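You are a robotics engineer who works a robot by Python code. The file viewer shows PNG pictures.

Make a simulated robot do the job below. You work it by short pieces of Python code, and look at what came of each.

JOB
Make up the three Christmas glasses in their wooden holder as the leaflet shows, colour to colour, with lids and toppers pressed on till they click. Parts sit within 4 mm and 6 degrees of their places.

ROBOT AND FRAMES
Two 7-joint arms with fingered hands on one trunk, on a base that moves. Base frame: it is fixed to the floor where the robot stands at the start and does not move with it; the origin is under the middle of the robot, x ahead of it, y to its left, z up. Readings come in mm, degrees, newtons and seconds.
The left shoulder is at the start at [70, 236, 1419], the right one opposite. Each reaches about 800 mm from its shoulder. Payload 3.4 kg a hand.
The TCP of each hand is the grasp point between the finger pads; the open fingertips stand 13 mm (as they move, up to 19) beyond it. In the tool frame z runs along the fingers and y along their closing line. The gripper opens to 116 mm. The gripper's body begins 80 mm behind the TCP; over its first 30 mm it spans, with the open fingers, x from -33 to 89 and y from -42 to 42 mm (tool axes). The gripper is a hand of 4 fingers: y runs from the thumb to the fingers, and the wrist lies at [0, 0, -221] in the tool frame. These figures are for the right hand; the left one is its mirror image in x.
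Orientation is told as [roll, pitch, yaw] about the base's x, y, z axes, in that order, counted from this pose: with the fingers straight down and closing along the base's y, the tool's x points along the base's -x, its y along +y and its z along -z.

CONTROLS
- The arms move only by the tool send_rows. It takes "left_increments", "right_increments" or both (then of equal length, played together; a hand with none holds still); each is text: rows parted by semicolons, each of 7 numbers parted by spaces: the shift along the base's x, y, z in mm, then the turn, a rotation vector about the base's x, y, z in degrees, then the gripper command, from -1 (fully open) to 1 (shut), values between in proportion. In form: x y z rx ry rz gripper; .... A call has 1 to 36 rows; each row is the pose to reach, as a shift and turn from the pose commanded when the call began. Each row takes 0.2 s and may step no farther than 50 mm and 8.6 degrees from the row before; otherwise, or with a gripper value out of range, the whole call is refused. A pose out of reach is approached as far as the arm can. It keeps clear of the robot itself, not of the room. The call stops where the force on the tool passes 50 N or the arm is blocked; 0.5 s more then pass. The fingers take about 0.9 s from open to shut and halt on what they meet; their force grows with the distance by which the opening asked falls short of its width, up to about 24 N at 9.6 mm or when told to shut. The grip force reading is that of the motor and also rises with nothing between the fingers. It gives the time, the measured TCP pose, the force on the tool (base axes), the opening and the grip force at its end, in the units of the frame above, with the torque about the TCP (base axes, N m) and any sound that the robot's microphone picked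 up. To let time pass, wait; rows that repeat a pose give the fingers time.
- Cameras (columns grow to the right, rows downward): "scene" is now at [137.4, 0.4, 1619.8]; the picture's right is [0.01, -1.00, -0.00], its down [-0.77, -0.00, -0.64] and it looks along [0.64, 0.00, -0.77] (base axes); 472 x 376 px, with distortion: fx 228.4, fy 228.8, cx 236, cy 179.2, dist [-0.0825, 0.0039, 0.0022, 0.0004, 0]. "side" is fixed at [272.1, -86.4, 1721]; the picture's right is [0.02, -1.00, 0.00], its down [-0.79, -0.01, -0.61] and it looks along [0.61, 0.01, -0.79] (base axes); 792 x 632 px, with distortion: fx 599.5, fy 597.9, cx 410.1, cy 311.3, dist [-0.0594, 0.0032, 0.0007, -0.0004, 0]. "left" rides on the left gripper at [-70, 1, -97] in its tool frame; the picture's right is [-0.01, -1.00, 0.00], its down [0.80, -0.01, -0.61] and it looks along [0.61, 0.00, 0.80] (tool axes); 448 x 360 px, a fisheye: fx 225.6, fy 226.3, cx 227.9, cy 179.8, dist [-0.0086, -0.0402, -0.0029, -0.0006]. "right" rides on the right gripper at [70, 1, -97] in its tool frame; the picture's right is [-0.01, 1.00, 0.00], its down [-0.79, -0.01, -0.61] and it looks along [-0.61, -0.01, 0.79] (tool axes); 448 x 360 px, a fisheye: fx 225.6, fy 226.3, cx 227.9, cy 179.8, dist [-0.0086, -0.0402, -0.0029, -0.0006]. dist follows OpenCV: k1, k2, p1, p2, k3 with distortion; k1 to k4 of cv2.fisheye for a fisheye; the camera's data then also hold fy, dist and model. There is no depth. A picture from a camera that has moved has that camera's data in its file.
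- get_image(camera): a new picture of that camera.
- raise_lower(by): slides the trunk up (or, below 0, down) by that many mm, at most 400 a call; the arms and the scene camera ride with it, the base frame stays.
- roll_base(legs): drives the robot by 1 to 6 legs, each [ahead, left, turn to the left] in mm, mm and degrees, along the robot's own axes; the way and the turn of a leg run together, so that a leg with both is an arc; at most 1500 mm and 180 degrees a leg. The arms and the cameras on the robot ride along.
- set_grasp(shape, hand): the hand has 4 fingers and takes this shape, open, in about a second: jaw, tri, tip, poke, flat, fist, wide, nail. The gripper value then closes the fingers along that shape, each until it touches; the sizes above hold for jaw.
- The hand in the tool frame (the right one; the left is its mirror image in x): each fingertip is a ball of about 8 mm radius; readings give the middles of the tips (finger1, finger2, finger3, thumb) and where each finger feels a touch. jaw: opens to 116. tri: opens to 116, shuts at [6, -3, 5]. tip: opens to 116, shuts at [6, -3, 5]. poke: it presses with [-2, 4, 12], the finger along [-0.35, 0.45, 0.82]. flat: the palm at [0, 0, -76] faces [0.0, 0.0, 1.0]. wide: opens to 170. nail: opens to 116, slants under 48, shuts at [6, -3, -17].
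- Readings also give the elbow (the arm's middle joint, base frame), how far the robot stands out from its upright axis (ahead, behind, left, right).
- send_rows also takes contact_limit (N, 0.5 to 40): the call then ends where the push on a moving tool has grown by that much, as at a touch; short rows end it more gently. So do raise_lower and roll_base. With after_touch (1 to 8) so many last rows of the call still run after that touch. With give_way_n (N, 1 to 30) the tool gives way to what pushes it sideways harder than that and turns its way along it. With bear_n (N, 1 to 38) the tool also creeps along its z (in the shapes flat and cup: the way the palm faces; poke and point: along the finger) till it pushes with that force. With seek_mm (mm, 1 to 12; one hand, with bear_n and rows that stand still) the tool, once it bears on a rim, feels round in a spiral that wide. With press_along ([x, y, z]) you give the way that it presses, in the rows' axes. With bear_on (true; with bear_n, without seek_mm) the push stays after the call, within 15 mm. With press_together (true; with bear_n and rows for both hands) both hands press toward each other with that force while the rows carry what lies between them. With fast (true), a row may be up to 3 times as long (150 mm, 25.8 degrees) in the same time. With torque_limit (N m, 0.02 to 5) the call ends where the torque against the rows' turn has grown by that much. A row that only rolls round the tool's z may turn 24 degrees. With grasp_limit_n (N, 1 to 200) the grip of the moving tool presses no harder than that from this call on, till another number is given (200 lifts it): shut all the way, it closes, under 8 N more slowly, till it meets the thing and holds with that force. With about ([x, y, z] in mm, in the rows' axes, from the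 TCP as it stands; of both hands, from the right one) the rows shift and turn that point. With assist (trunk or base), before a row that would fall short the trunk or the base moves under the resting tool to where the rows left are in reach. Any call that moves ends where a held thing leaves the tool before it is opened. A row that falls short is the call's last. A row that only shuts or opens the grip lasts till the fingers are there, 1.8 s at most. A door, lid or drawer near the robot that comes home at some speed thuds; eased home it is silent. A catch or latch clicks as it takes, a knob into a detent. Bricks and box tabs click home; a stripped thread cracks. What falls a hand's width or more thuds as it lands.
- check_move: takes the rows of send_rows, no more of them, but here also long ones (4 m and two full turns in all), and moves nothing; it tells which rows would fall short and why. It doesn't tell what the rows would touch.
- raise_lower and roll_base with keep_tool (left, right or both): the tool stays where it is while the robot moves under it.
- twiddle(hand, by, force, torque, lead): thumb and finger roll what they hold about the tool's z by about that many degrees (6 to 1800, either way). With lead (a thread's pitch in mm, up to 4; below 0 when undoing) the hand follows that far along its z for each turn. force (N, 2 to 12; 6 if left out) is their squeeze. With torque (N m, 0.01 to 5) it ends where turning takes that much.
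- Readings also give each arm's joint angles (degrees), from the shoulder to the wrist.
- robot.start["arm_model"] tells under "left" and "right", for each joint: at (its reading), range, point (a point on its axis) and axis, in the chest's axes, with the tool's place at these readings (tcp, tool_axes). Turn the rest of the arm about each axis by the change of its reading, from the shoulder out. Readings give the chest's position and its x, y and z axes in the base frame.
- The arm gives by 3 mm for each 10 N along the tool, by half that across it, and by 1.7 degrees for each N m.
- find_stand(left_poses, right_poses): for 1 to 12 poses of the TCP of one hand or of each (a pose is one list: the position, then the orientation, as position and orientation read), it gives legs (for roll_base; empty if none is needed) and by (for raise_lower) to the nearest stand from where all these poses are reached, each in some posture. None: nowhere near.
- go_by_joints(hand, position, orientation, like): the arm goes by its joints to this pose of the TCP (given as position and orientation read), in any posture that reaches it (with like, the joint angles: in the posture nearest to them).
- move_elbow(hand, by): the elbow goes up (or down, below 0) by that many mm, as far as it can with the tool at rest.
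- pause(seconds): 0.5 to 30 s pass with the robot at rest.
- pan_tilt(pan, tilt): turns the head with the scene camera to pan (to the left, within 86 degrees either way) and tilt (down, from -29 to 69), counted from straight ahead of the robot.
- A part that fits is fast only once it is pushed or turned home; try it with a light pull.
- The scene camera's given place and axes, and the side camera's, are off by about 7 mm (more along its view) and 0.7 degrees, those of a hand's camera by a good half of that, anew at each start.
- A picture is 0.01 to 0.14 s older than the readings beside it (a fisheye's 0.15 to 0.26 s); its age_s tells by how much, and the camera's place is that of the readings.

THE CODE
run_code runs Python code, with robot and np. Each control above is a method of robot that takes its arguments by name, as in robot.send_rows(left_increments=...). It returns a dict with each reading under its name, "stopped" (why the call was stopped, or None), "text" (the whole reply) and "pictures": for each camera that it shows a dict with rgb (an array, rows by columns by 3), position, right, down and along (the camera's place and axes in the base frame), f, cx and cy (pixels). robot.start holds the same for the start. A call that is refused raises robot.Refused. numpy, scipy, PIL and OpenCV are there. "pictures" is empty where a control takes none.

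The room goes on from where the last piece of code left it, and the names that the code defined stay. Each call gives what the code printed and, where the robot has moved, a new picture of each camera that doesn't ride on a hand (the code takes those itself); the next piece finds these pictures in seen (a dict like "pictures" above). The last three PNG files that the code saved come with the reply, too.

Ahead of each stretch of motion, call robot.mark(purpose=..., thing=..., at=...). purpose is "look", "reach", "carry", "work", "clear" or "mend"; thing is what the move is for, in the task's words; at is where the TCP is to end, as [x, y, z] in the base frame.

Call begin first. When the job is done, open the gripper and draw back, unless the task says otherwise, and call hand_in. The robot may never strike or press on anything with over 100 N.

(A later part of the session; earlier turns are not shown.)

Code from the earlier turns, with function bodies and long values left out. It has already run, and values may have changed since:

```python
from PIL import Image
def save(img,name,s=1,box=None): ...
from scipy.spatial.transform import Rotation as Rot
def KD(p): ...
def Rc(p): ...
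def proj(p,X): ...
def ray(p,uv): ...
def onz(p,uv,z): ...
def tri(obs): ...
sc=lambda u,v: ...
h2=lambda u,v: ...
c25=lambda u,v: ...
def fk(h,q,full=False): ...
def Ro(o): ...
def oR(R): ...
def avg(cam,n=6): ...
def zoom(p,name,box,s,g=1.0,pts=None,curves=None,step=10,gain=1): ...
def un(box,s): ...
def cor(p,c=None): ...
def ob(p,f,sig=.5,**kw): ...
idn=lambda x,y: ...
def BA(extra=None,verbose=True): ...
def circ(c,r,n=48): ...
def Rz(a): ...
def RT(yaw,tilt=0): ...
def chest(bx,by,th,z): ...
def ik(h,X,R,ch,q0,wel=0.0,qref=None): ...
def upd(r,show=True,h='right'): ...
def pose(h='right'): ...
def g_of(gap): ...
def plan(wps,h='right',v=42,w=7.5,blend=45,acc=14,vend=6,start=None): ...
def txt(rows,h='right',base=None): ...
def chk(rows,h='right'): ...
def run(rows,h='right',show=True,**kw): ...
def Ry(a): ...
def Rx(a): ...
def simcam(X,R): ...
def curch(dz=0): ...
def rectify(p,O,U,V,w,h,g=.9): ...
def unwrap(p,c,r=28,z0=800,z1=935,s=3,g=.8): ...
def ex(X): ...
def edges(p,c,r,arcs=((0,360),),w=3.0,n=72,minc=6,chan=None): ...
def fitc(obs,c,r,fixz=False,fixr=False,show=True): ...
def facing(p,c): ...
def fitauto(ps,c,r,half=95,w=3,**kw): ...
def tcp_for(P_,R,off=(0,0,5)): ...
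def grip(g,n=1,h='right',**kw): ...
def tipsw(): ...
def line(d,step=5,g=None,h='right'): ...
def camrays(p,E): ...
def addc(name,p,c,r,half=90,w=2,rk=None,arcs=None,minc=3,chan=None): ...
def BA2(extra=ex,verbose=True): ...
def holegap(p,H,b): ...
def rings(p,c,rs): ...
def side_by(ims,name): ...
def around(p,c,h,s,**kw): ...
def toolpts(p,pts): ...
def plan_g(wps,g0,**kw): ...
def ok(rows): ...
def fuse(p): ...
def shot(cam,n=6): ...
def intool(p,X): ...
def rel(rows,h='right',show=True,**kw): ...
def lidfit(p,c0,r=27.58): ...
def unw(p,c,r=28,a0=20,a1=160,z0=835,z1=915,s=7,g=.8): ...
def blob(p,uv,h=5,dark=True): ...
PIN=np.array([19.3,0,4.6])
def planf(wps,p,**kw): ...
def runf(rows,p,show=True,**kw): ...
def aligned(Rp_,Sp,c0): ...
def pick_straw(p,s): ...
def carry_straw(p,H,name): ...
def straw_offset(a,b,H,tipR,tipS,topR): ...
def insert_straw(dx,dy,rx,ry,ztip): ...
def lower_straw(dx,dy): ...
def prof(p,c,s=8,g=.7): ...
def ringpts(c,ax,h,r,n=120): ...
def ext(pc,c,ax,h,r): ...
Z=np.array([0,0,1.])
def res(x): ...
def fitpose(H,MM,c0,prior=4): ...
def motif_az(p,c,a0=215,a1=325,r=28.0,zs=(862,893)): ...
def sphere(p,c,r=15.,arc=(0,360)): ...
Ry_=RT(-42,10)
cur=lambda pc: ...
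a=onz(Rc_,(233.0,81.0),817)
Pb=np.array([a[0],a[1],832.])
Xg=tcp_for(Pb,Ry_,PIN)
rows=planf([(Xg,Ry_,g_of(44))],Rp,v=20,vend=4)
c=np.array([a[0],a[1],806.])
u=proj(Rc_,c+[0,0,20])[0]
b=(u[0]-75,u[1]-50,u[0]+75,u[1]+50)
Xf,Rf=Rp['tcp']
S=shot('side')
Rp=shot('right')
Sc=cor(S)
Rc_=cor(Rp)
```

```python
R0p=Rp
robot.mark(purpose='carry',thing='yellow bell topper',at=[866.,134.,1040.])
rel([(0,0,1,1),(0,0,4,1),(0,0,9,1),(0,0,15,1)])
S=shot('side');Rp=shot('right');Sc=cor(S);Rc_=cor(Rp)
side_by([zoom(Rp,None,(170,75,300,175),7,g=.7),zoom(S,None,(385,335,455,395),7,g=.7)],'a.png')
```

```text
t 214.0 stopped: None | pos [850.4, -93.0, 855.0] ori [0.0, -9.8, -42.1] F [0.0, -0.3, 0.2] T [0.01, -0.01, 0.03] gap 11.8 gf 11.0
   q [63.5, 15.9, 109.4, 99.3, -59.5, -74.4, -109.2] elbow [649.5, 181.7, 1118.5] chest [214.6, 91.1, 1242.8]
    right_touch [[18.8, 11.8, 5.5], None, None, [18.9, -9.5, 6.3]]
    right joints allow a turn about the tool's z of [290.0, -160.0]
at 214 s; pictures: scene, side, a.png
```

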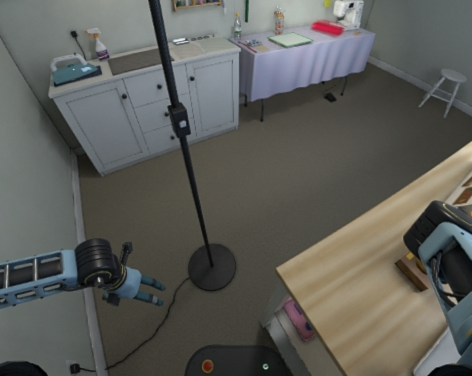

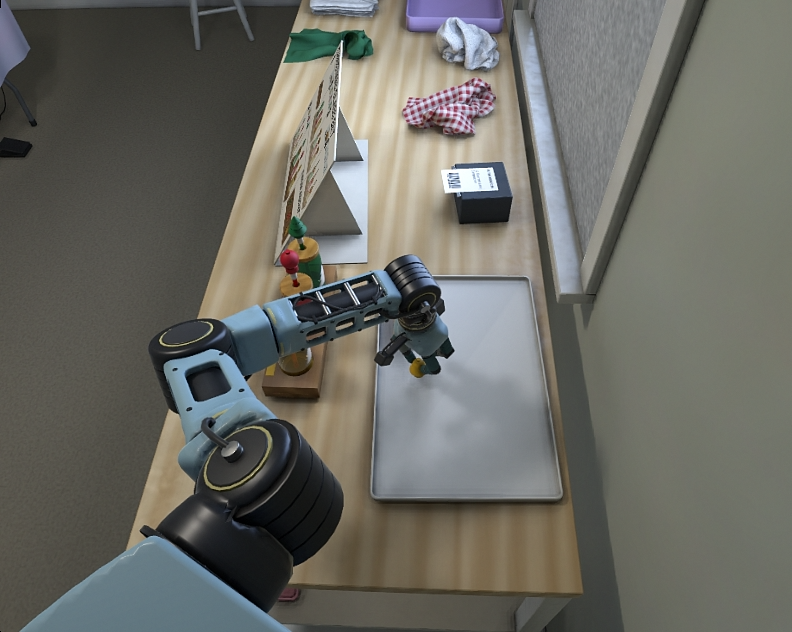

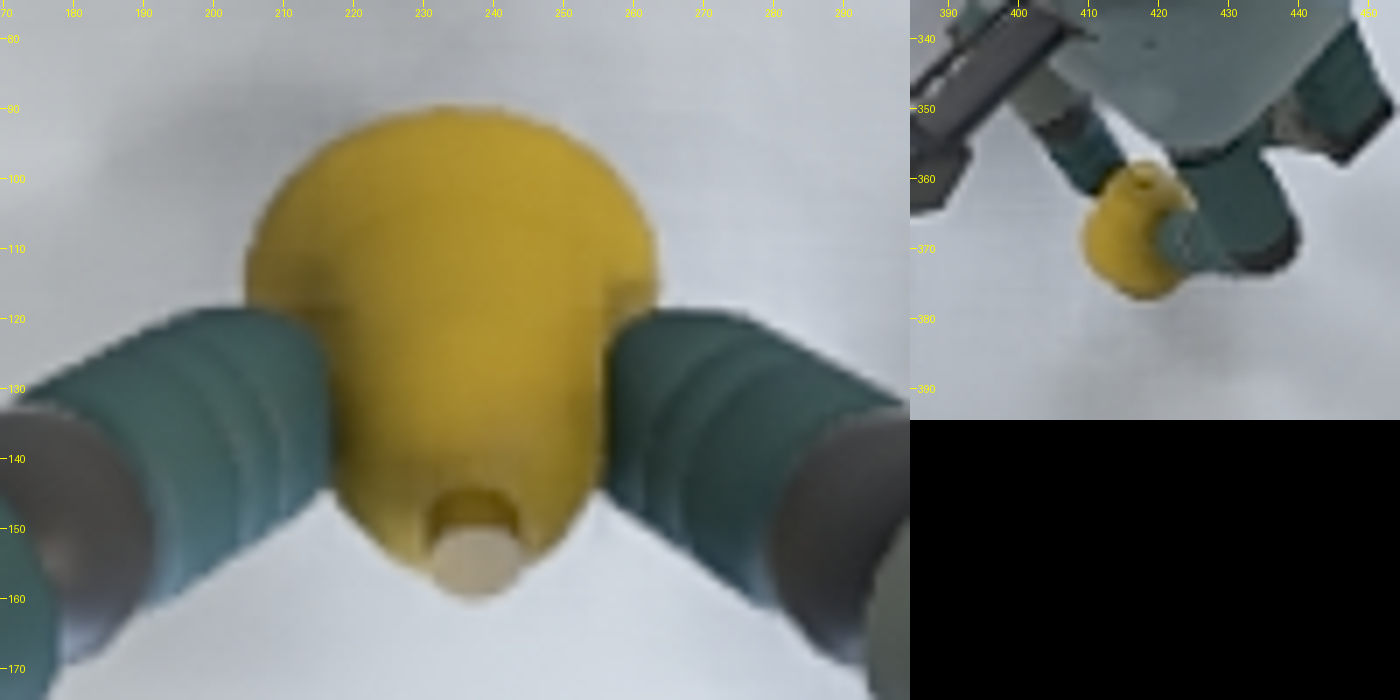

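```python
dz=Rp['tcp'][0][2]-R0p['tcp'][0][2];print(dz)
rim=onz(Rc_,(234.1,114.7),816.3+dz);kn=onz(Rc_,(237.3,154.7),846.2+dz)
axw=(kn-rim)/np.linalg.norm(kn-rim);print(rim,kn,axw)
ax_t=Rp['tcp'][1].T@axw
base_t=intool(Rp,rim-axw*10.3);print('base in tool',base_t,ax_t)
Rt=RT(-2,10)
a_=Rt@ax_t;rv=np.cross(a_,[0,0,1.]);print('corr deg',np.degrees(rv))
Rt2=Rot.from_rotvec(rv*np.array([.8,.3,0])).as_matrix()@Rt
Xt=tcp_for([846.9,134.1,1008],Rt2,base_t);print(Xt)
X,R=pose()
rows=plan([(np.array([853,-70,1000.]),RT(-32,10),1),(np.array([860,20,1058.]),RT(-16,10),1),(Xt+[0,-8,16],Rt2,1),(Xt,Rt2,1)],v=36,acc=10,vend=4)
if ok(rows):
    robot.mark(purpose='carry',thing='yellow bell topper',at=[float(v) for v in Xt])
    run(rows)
    S=shot('side');Rp=shot('right');Sc=cor(S);Rc_=cor(Rp)
    side_by([zoom(Rp,None,(170,20,300,175),6,g=.7),zoom(S,None,(245,260,320,350),9,g=.7)],'a.png')
```

```text
15.566814055269901
[837.52 -79.93 831.87] [839.92 -80.76 861.77] [ 0.08 -0.03  1.  ]
base in tool [24.41  0.89 29.82] [-0.25  0.03 -0.97]
corr deg [ 1.72 -4.36  0.  ]
[ 864.95  131.74 1041.98]
14 every row is in reach
t 217.4 stopped: None | pos [863.8, 130.9, 1042.0] ori [1.4, -11.4, -2.4] F [1.0, -0.2, 0.2] T [0.01, 0.0, -0.01] gap 11.4 gf 11.1
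   q [77.2, -10.5, 76.7, 110.3, -73.8, -95.7, -123.3] elbow [568.2, 282.1, 1188.9] chest [213.9, 93.2, 1242.6]
    right_touch [[18.9, 11.7, 5.7], None, None, [18.4, -8.6, 6.0]]
    right joints allow a turn about the tool's z of [290.0, -60.0]
at 217 s; pictures: scene, side, a.png
```

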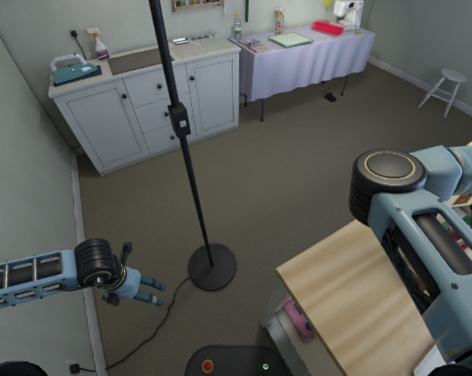

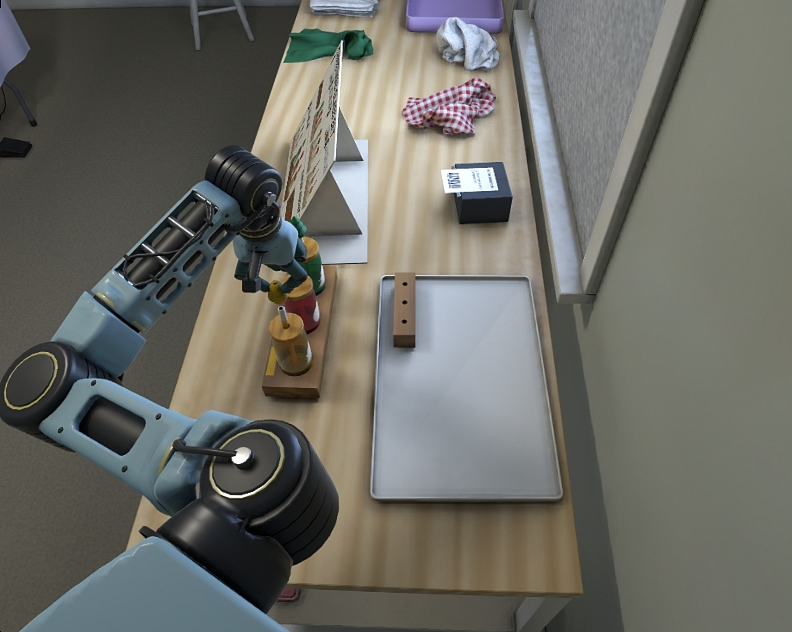

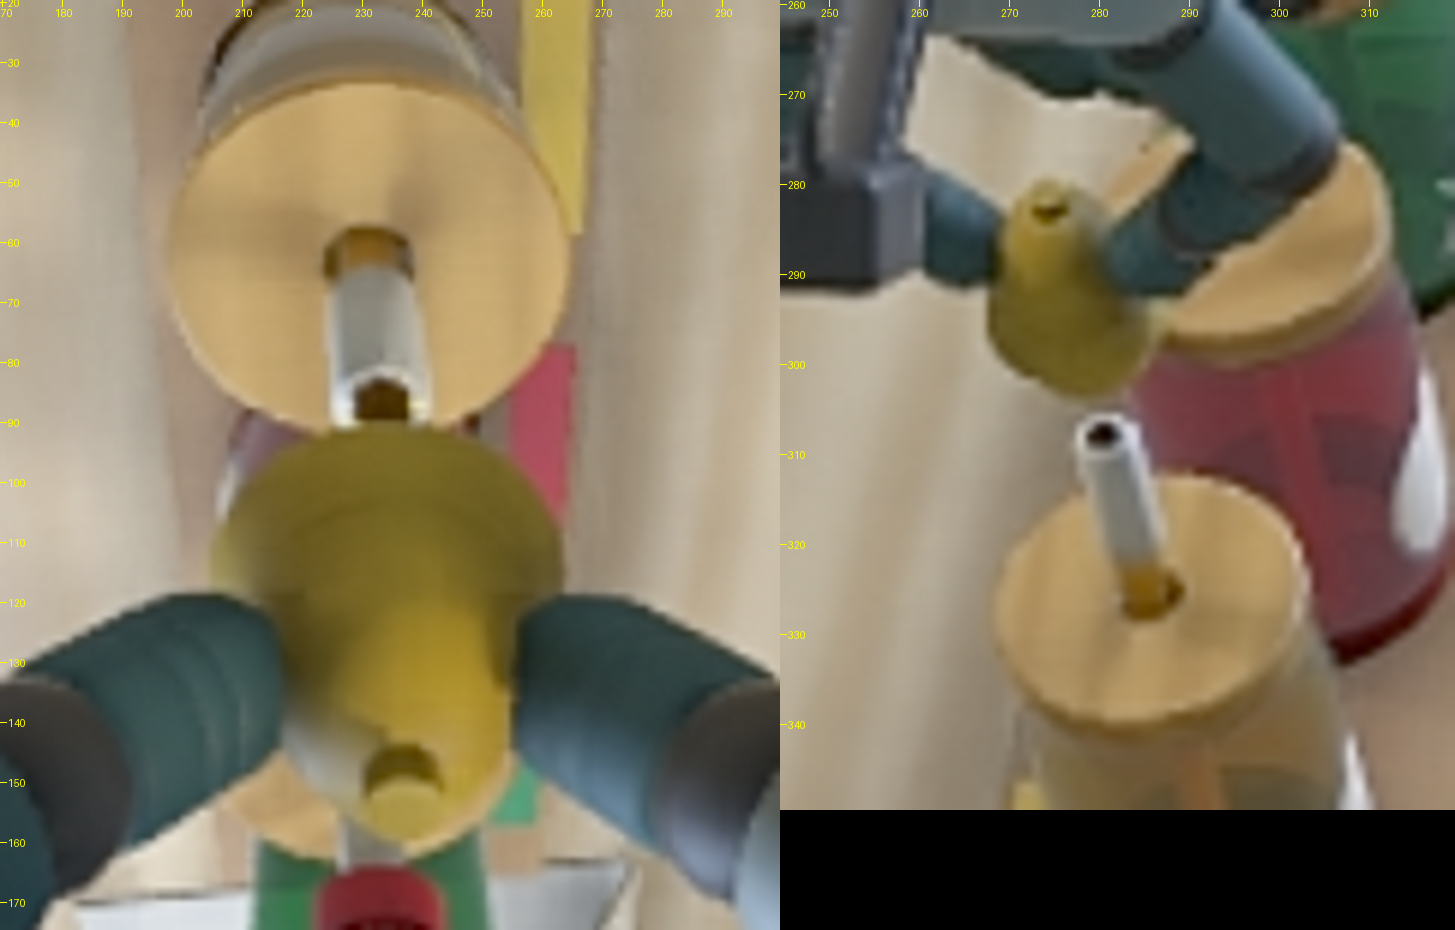

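```python
hole,Ra,Sa=aligned(Rp,S,np.array([846.3,133.5,940.]));print('hole',hole)
st,e=tri([(Ra,(233.0,87.3)),(Sa,(280.4,307.6))]);print('straw top',st,e)
kn,e=tri([(Ra,(236.8,154.6)),(Sa,(274.4,281.2))]);print('knob',kn,e)
Xf,Rf=Rp['tcp'];print('model base',Xf+Rf@base_t,'axis',Rf@ax_t, 'model knob',Xf+Rf@(base_t+ax_t*40.3))
for z in (-1,0,1): print('rim',onz(Ra,(234.0,114.7),kn[2]-30+z))
bw=Xf+Rf@base_t;aw=Rf@ax_t
PR=[(0,10),(10.3,15.4),(22,11),(30,9.5),(40.3,3)]
cu=lambda pc,b,a:[proj(pc,ringpts(b,a,h,r)) for h,r in PR]
side_by([zoom(Rp,None,(190,70,280,170),8,g=.7,curves=cu(Ra,bw,aw)+[proj(Ra,ringpts(st,Z,0,5))]),zoom(S,None,(258,272,298,318),17,g=.7,curves=cu(Sa,bw,aw)+[proj(Sa,ringpts(st,Z,0,5))])],'a.png')
zoom(S,'b.png',(258,272,298,318),17,g=.7)
```

```text
c [845.4 133.3 940. ] r 27.58 n 65 med 0.40
c [846.3 133.4 940. ] r 27.58 n 36 med 0.06
hole [845.43 133.28 940.  ]
straw top [844.  133.4 989. ] [[-0.0, 0.0], [-0.0, 0.0]]
knob [ 848.1  132.8 1047.5] [[-0.1, -0.5], [-0.0, -0.2]]
model base [ 846.2   132.79 1007.42] axis [0.05 0.01 1.  ] model knob [ 848.26  133.08 1047.66]
rim [ 847.49  132.84 1016.5 ]
rim [ 846.85  132.82 1017.5 ]
rim [ 846.22  132.79 1018.5 ]
at 217 s; pictures: a.png, b.png
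```

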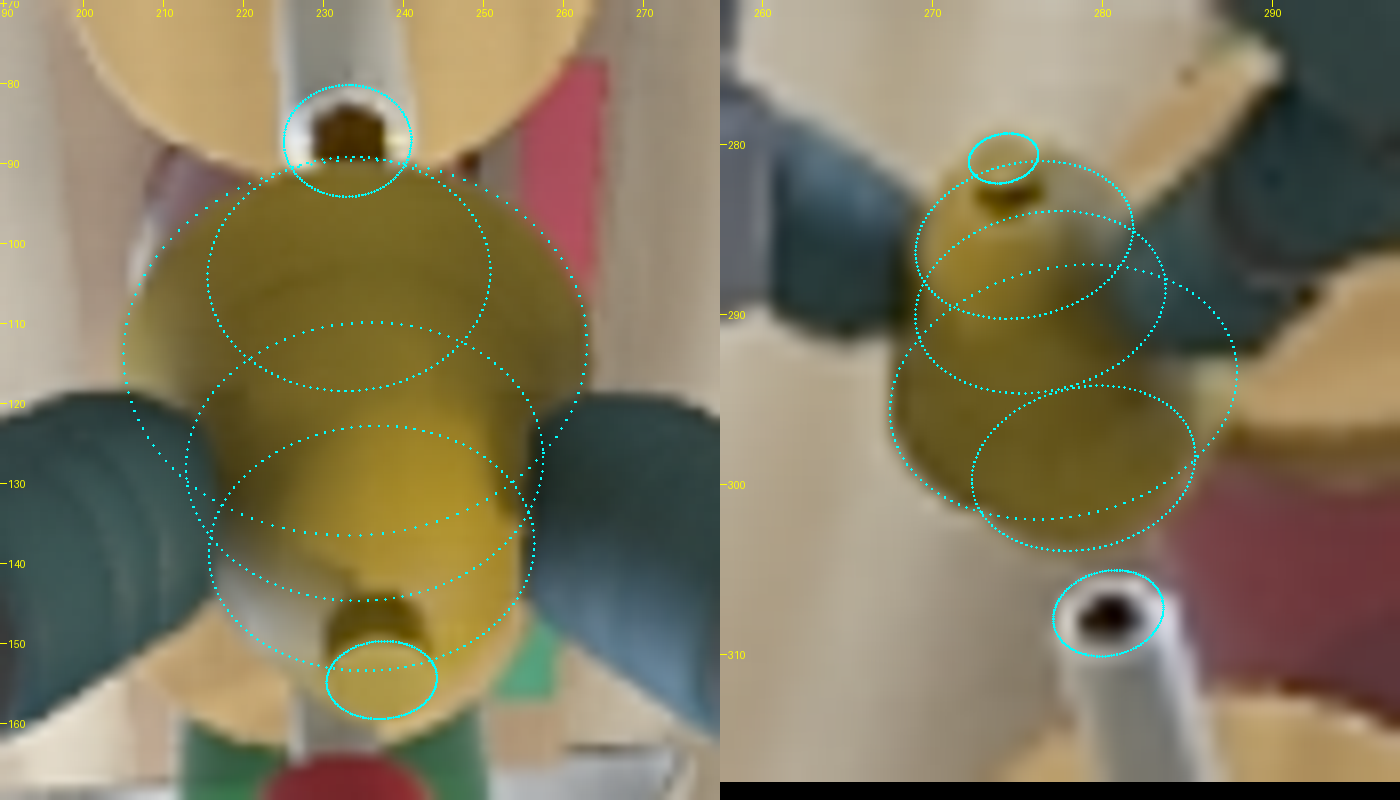

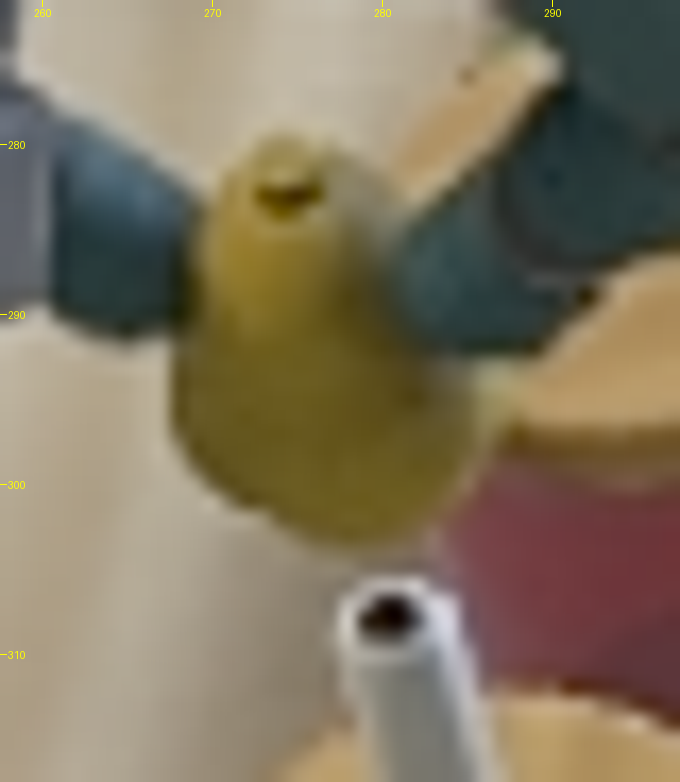

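```python
dx,dy=-1.7,0.6
X,R=pose()
robot.mark(purpose='work',thing='yellow bell topper pressed on the yellow straw',at=[float(X[0]+dx),float(X[1]+dy),float(X[2]-32)])
r=rel([(dx,dy,-4,1),(dx,dy,-9,1),(dx,dy,-14,1)]+[(dx,dy,-17.5-3*i,1) for i in range(9)],contact_limit=6)
print(r['text'][:600])
S=shot('side');Rp=shot('right');Sc=cor(S);Rc_=cor(Rp)
side_by([zoom(Rp,None,(170,20,300,175),6,g=.7),zoom(S,None,(245,260,320,350),9,g=.7)],'a.png')
```

```text
t 220.2 stopped: stopped in row 12 (right hand): the force on the tool changed by as much as was asked; the commanded pose now lies on the row's line, as far along as the tool got | pos [863.0, 132.4, 1010.6] ori [1.4, -11.4, -2.4] F [-0.1, 0.0, 2.6] T [-0.02, 0.05, -0.02] gap 12.0 gf 11.2
   q [74.3, -11.6, 79.8, 110.4, -70.1, -93.0, -122.6] elbow [560.1, 278.9, 1174.9] chest [213.5, 93.2, 1242.5]
    right_touch [[19.4, 11.7, 6.4], None, None, [18.6, -9.1, 5.1]]
    right joints allow a turn about the tool's z of [290.0, -60.0]
    heard snap
    stopped in row 12 (right hand) the force on the tool changed by as much as was asked; the commanded pose now lies on the row's line, as far along as the tool got
t: 220.2
left_position: [125.6, 471.1, 810.0]
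left_orientation: [-0.1, 0.0, 60.5]
left_force: [-0.4, 0.7, -0.6]
left_wrist_torque: [-0.05, 0.01, -0.01]
left_finger_gap: 115.9
left_finger_force: 0.1
left_shape: jaw
left_fingertips: [[-19.1, 66.4, 4.6], [18.4, 65.9, 4.8], [18.8, -66.4, 5.4], [-19.8, -66.4, 4.9]]
left_joint angles: [31.3, 74.1, -74.5, 128.6, -129.4, 68.6, -30.0]
left_elbow: [-151.6, 442.7, 1160.1]
right_position: [863.0, 132.4, 1010.6]
right_orientation: [1.4, -11.4, -2.4]
right_force: [-0.1, 0.0, 2.6]
right_wrist_torque: [-0.02, 0.05, -0.02]
right_finger_gap: 12.0
right_finger_f
at 220 s; pictures: scene, side, a.png
```

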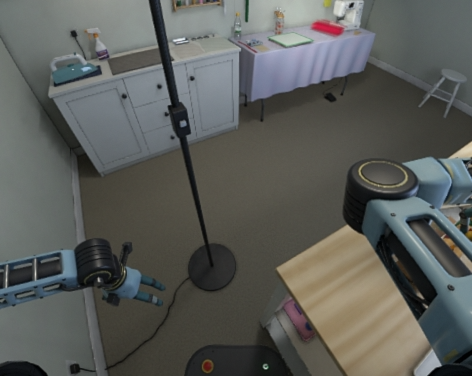

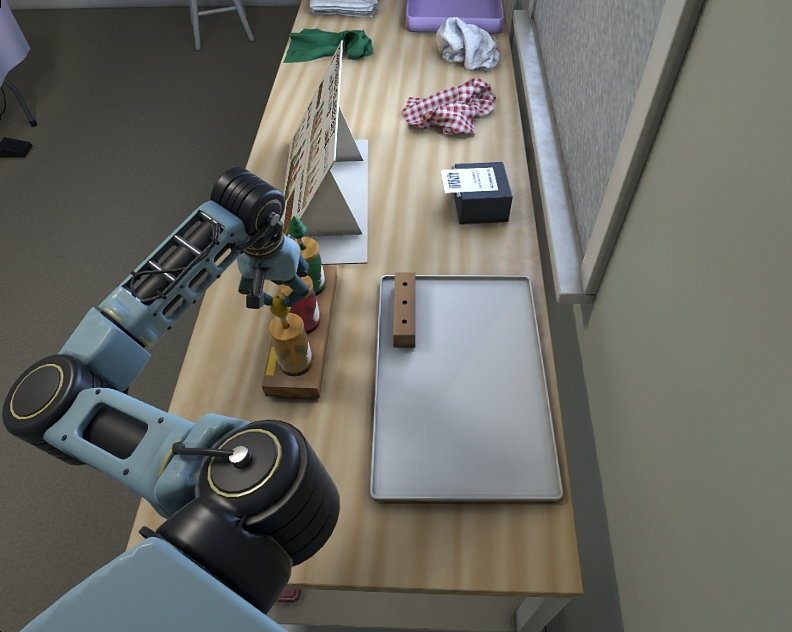

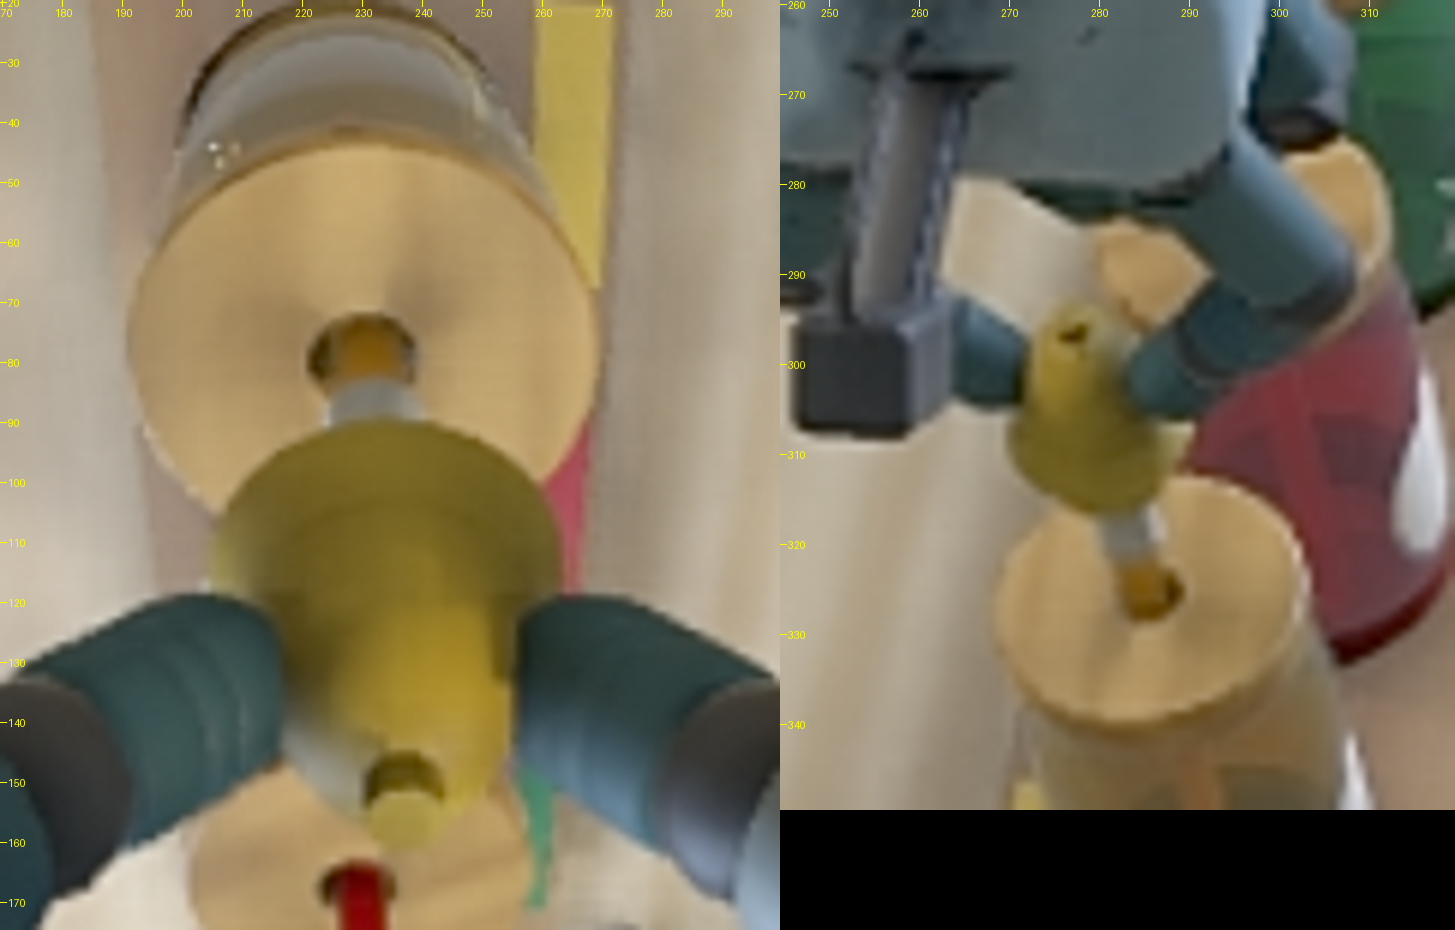

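```python
R1,S1=Rp,S
X,R=pose()
robot.mark(purpose='work',thing='yellow bell topper, light pull to check the fit',at=[float(X[0]),float(X[1]),float(X[2]+8)])
rel([(0,0,3,1),(0,0,6,1),(0,0,8,1)])
S=shot('side');Rp=shot('right')
side_by([zoom(S1,None,(262,285,308,345),8,g=.7),zoom(S,None,(262,285,308,345),8,g=.7),zoom(R1,None,(208,55,253,115),8,g=.7),zoom(Rp,None,(208,55,253,115),8,g=.7)],'a.png')
```

```text
t 221.2 stopped: None | pos [861.6, 132.8, 1018.2] ori [1.4, -11.5, -2.4] F [-0.8, -0.8, 0.8] T [-0.02, 0.01, 0.02] gap 11.8 gf 11.3
   q [74.7, -11.6, 78.9, 110.7, -70.8, -93.7, -122.7] elbow [562.8, 279.9, 1175.6] chest [213.8, 93.2, 1242.5]
    right_touch [[19.0, 10.6, 5.9], None, None, [18.9, -9.1, 5.9]]
    right joints allow a turn about the tool's z of [290.0, -60.0]
at 221 s; pictures: scene, side, a.png
```

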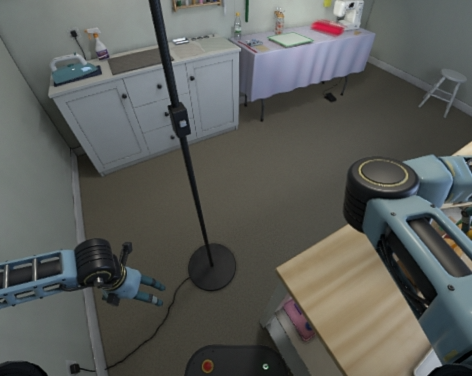

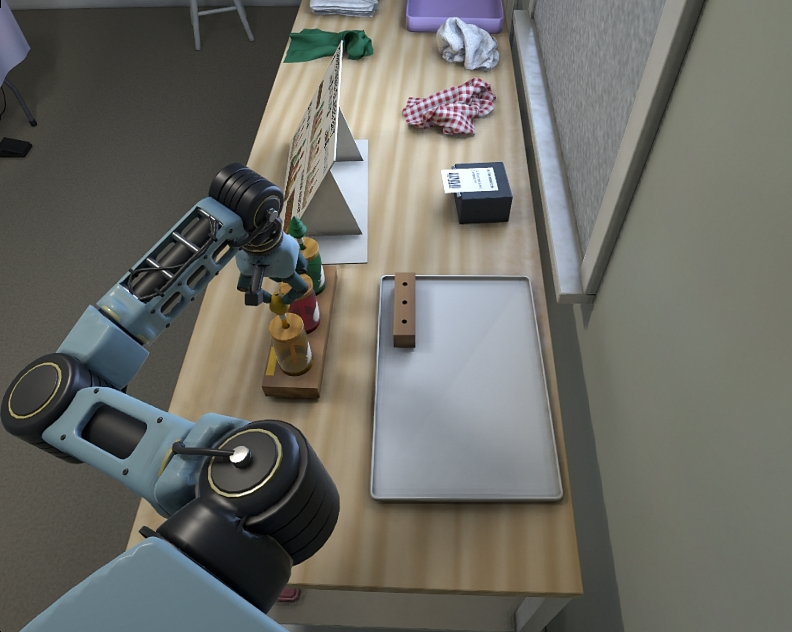

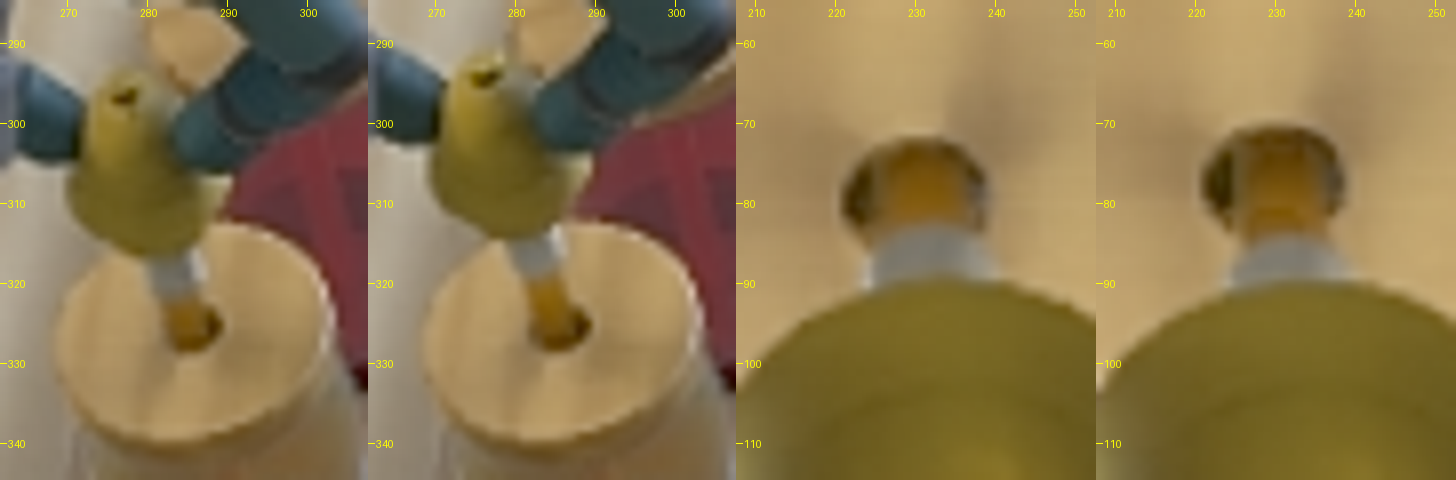

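```python
X,R=pose()
robot.mark(purpose='carry',thing='yellow bell topper with its straw, back down into the yellow glass',at=[float(X[0]),float(X[1]),float(X[2]-6)])
rel([(0,0,-3,1),(0,0,-6,1)])
Xe=np.array([810.,290.,1090.])
robot.mark(purpose='clear',thing='yellow bell topper',at=[float(v) for v in Xe])
grip(g_of(46))
X,R=pose()
rows=plan([(X+[0,0,70],None,g_of(46)),(Xe,RT(-38,10),-1)],blend=30)
for a in rows: print(a[0].round(0),round(a[2],2),end=' ')
if ok(rows):
    run(rows)
    S=shot('side');Rp=shot('right');Sc=cor(S);Rc_=cor(Rp)
    zoom(Rp,'a.png',(0,0,448,360),3,g=.8,step=50)
    zoom(S,'b.png',(240,200,360,410),5,g=.8)
```

```text
t 222.0 stopped: None | pos [861.9, 132.8, 1011.5] ori [1.4, -11.5, -2.4] F [0.1, 0.3, 0.1] T [-0.01, 0.01, 0.02] gap 11.8 gf 10.7
   q [74.2, -11.7, 79.5, 110.8, -70.1, -93.2, -122.8] elbow [559.0, 277.7, 1172.2] chest [213.8, 93.2, 1242.5]
    right_touch [[18.9, 11.5, 6.4], None, None, [18.6, -8.9, 5.8]]
    right joints allow a turn about the tool's z of [290.0, -60.0]
t 223.2 stopped: None | pos [862.1, 133.1, 1011.4] ori [1.4, -11.5, -2.4] F [-0.6, 0.0, -0.3] T [0.01, 0.01, 0.0] gap 46.2 gf 0.0
   q [74.2, -11.7, 79.5, 110.7, -70.1, -93.2, -122.7] elbow [559.0, 277.7, 1172.2] chest [213.9, 93.2, 1242.5]
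    right_mean force [-0.04, -0.08, 0.05]
    right joints allow a turn about the tool's z of [290.0, -60.0]
[ 862.  133. 1023.] 0.21 [ 862.  133. 1047.] 0.21 [ 859.  143. 1077.] 0.17 [ 851.  168. 1083.] -0.06 [ 840.  198. 1085.] -0.29 [ 831.  228. 1087.] -0.52 [ 823.  252. 1088.] -0.7 [ 817.  270. 1089.] -0.85 [ 812.  283. 1090.] -0.94 [ 810.  290. 1090.] -1.0 10 every row is in reach
t 226.4 stopped: None | pos [810.3, 287.8, 1089.5] ori [-0.2, -10.2, -37.6] F [0.3, -0.1, 0.3] T [-0.01, 0.01, 0.0] gap 115.6 gf 0.1
   q [72.3, -23.1, 56.0, 95.3, -80.4, -108.8, -57.7] elbow [506.3, 298.2, 1177.7] chest [213.6, 93.2, 1240.4]
    right joints allow a turn about the tool's z of [0.0, -110.0]
at 226 s; pictures: scene, side, a.png, b.png
```

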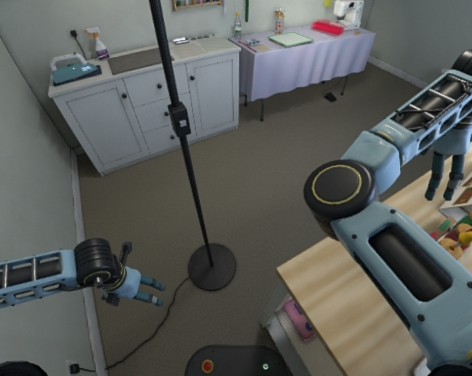

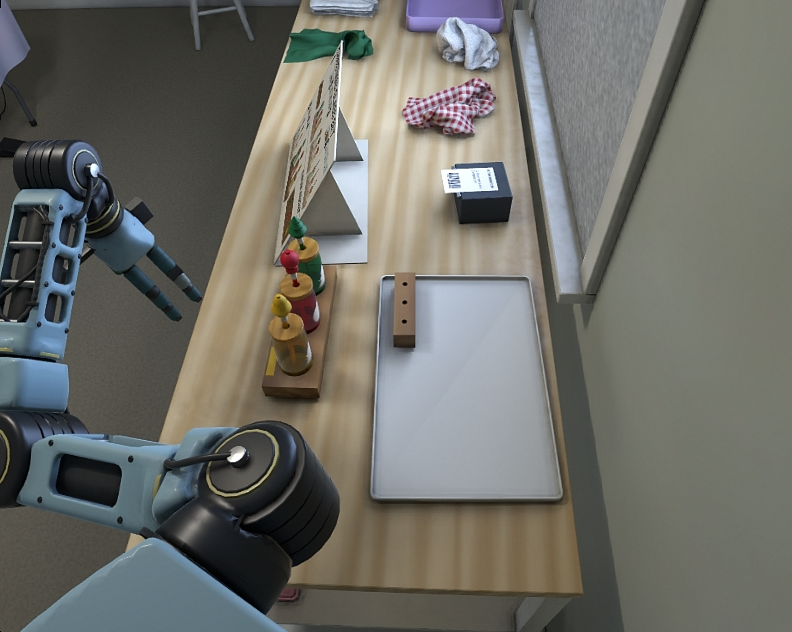

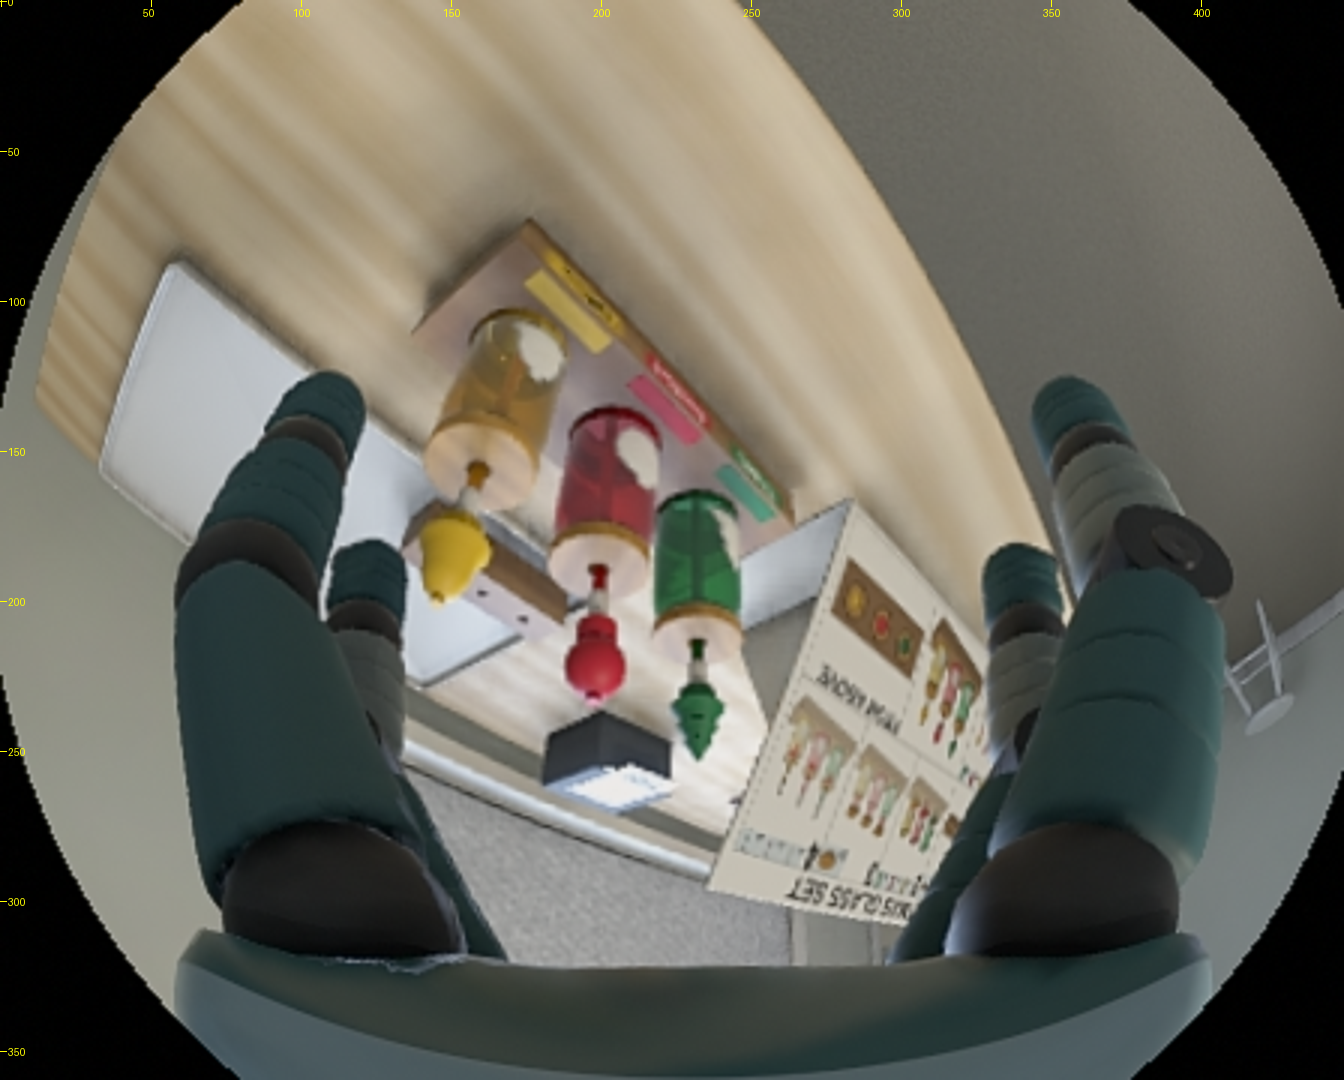

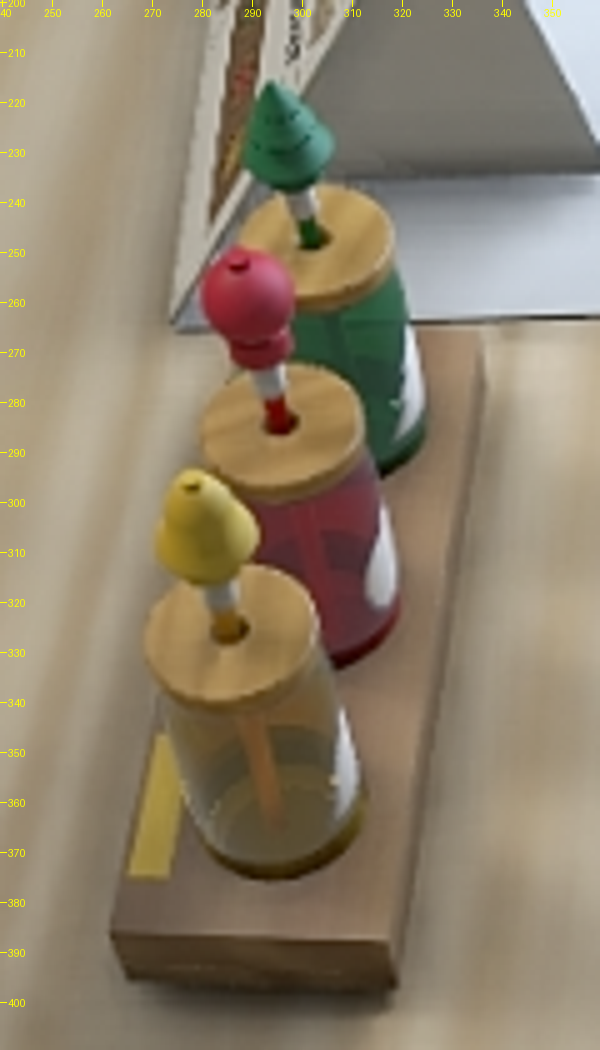

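```python
side_by([zoom(Rp,None,(130,140,260,265),8,g=.8)],'a.png')
obs={'g':((232.3,252.8),(293.6,215.8),(232.3,215.3),(302.3,246.8)),
     'r':((197.6,233.0),(287.2,251.0),(199.5,190.5),(295.6,283.6)),
     'y':((145.3,199.3),(277.6,295.2),(159.0,156.3),(285.5,325.3))}
for k,(a1,b1,a2,b2) in obs.items():
    t,e=tri([(Rc_,a1),(Sc,b1)]);h,e2=tri([(Rc_,a2),(Sc,b2)])
    d=t-h;print(k,'top',t,e,'hole',h,e2,'lean deg',np.degrees(np.arctan2(np.hypot(d[0],d[1]),d[2])).round(1))
s0=np.asarray(robot.start['pictures']['side']['rgb']).astype(np.uint8)
s1=np.clip(np.asarray(S['rgb']),0,255).astype(np.uint8)
Image.fromarray(np.hstack([s0[:,150:620],s1[:,150:620],(s0[:,150:620]//2+s1[:,150:620]//2)])).save('b.png')
```

```text
g top [1018.2  133.4 1019.3] [[0.2, 0.3], [0.1, 0.4]] hole [1021.6  130.4  941.8] [[-0.1, -0.1], [-0.0, -0.1]] lean deg 3.3
r top [ 938.3  132.4 1017.4] [[0.1, 0.2], [0.0, 0.2]] hole [935.  130.1 940.7] [[0.0, 0.1], [-0.0, 0.1]] lean deg 3.0
y top [ 846.4  133.3 1016.2] [[0.3, 0.7], [-0.1, 0.6]] hole [846.3 134.  940.2] [[0.1, 0.3], [-0.1, 0.3]] lean deg 0.5
at 226 s; pictures: a.png, b.png
```

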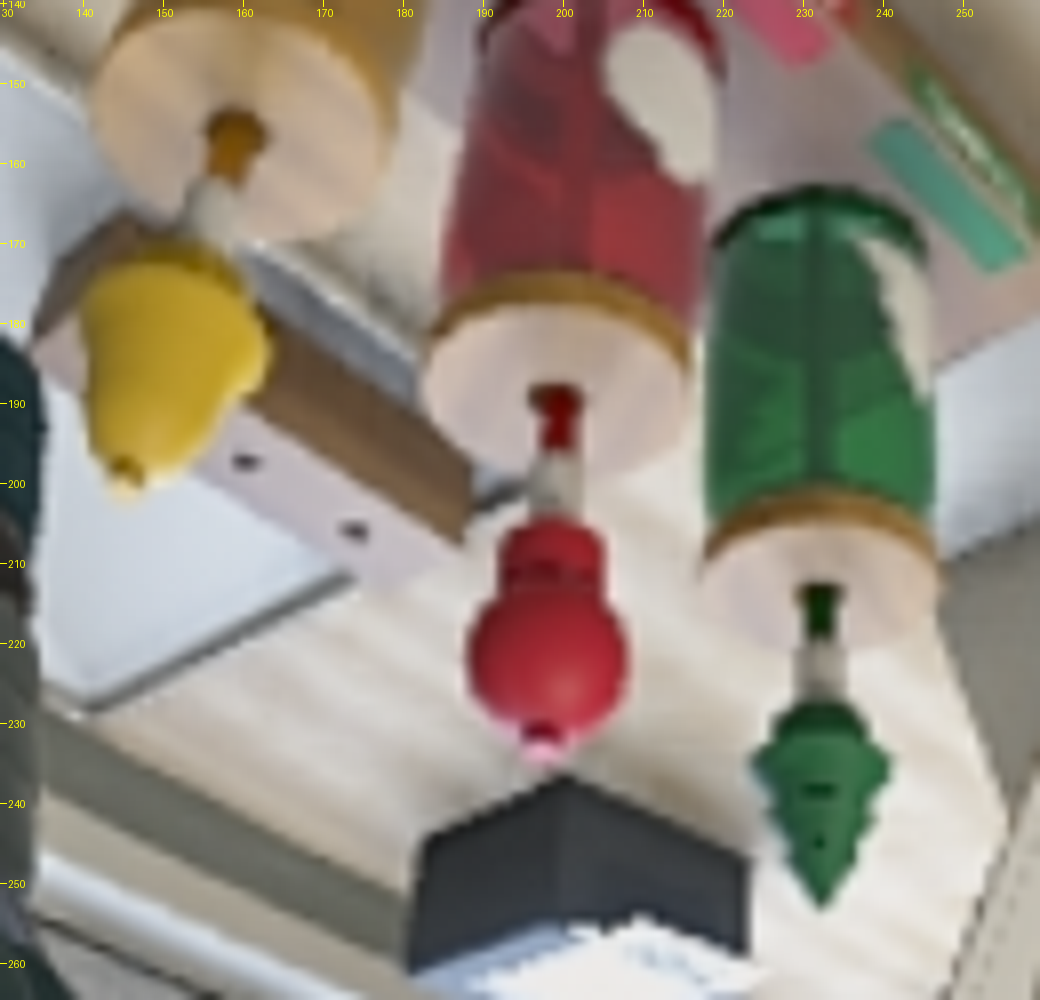

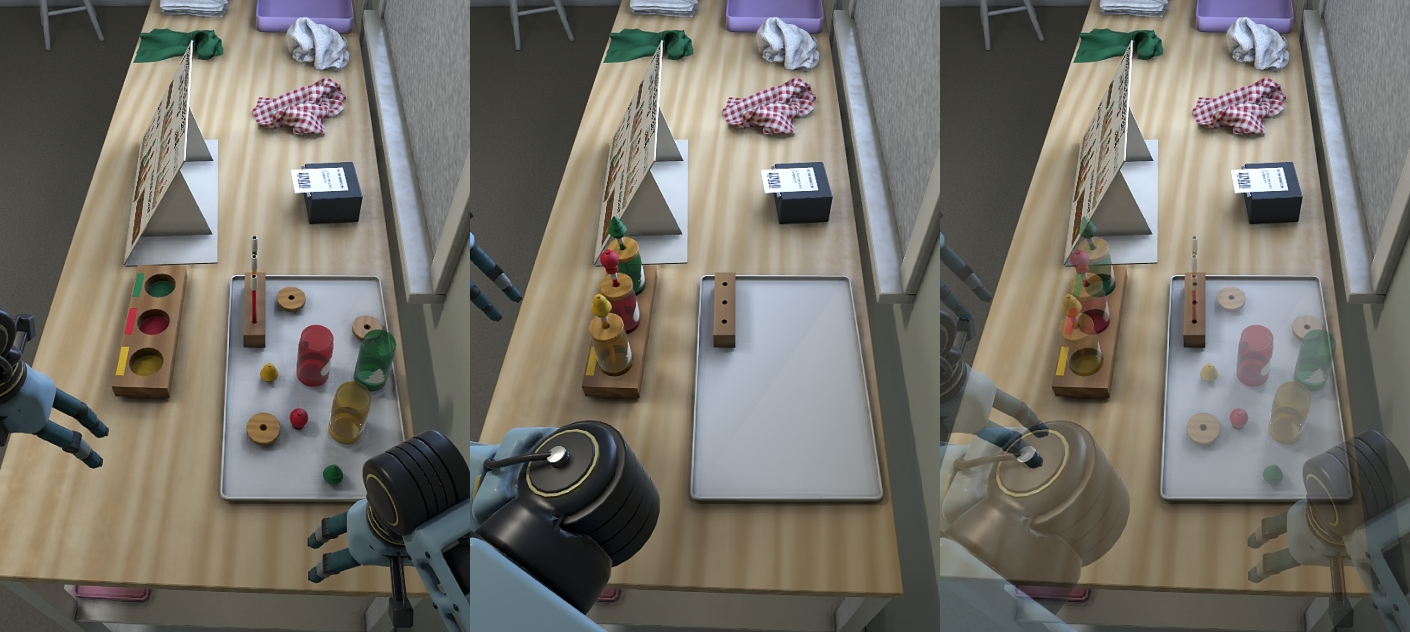

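```python
S=shot('side',24);Rp=shot('right',24);Sc=cor(S);Rc_=cor(Rp)
LC={'g':[1021,131,940.],'r':[934.6,130.3,940.],'y':[846.3,133.5,940.]}
AL={}
for k in 'gry':
    try:
        b,_=fitauto([S],np.array(LC[k]),27.58,half=100,fixr=True,fixz=True)
        a,_=fitauto([Rp],np.array(LC[k]),27.58,half=180,fixr=True,fixz=True)
        AL[k]=(a,b);print(k,a,b)
    except Exception as e: print(k,e)
ims=[];ims2=[]
for k in 'gry':
    a,b=AL[k]
    cs=lambda pc,c:[proj(pc,ringpts(c,Z,0,27.58)),proj(pc,np.array([c+[0,0,h] for h in range(-120,86,3)]))]
    u=proj(Sc,b+[0,0,10])[0];ims.append(zoom(S,None,(u[0]-23,u[1]-35,u[0]+23,u[1]+55),10,g=.7,curves=cs(Sc,b)))
    u=proj(Rc_,a+[0,0,0])[0];ims2.append(zoom(Rp,None,(u[0]-26,u[1]-55,u[0]+26,u[1]+50),9,g=.7,curves=cs(Rc_,a)))
side_by(ims,'a.png');side_by(ims2,'b.png')
```

```text
c [1021.2  130.   940. ] r 27.58 n 38 med 0.18
c [1019.6  130.7  940. ] r 27.58 n 63 med 0.17
g [1019.62  130.7   940.  ] [1021.19  130.02  940.  ]
c [934.5 130.1 940. ] r 27.58 n 40 med 0.20
c [933.6 131.1 940. ] r 27.58 n 66 med 0.23
r [933.65 131.08 940.  ] [934.45 130.13 940.  ]
c [846.3 133.3 940. ] r 27.58 n 33 med 0.07
c [846.3 134.3 940. ] r 27.58 n 68 med 0.31
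y [846.28 134.31 940.  ] [846.25 133.33 940.  ]
at 226 s; pictures: a.png, b.png
```

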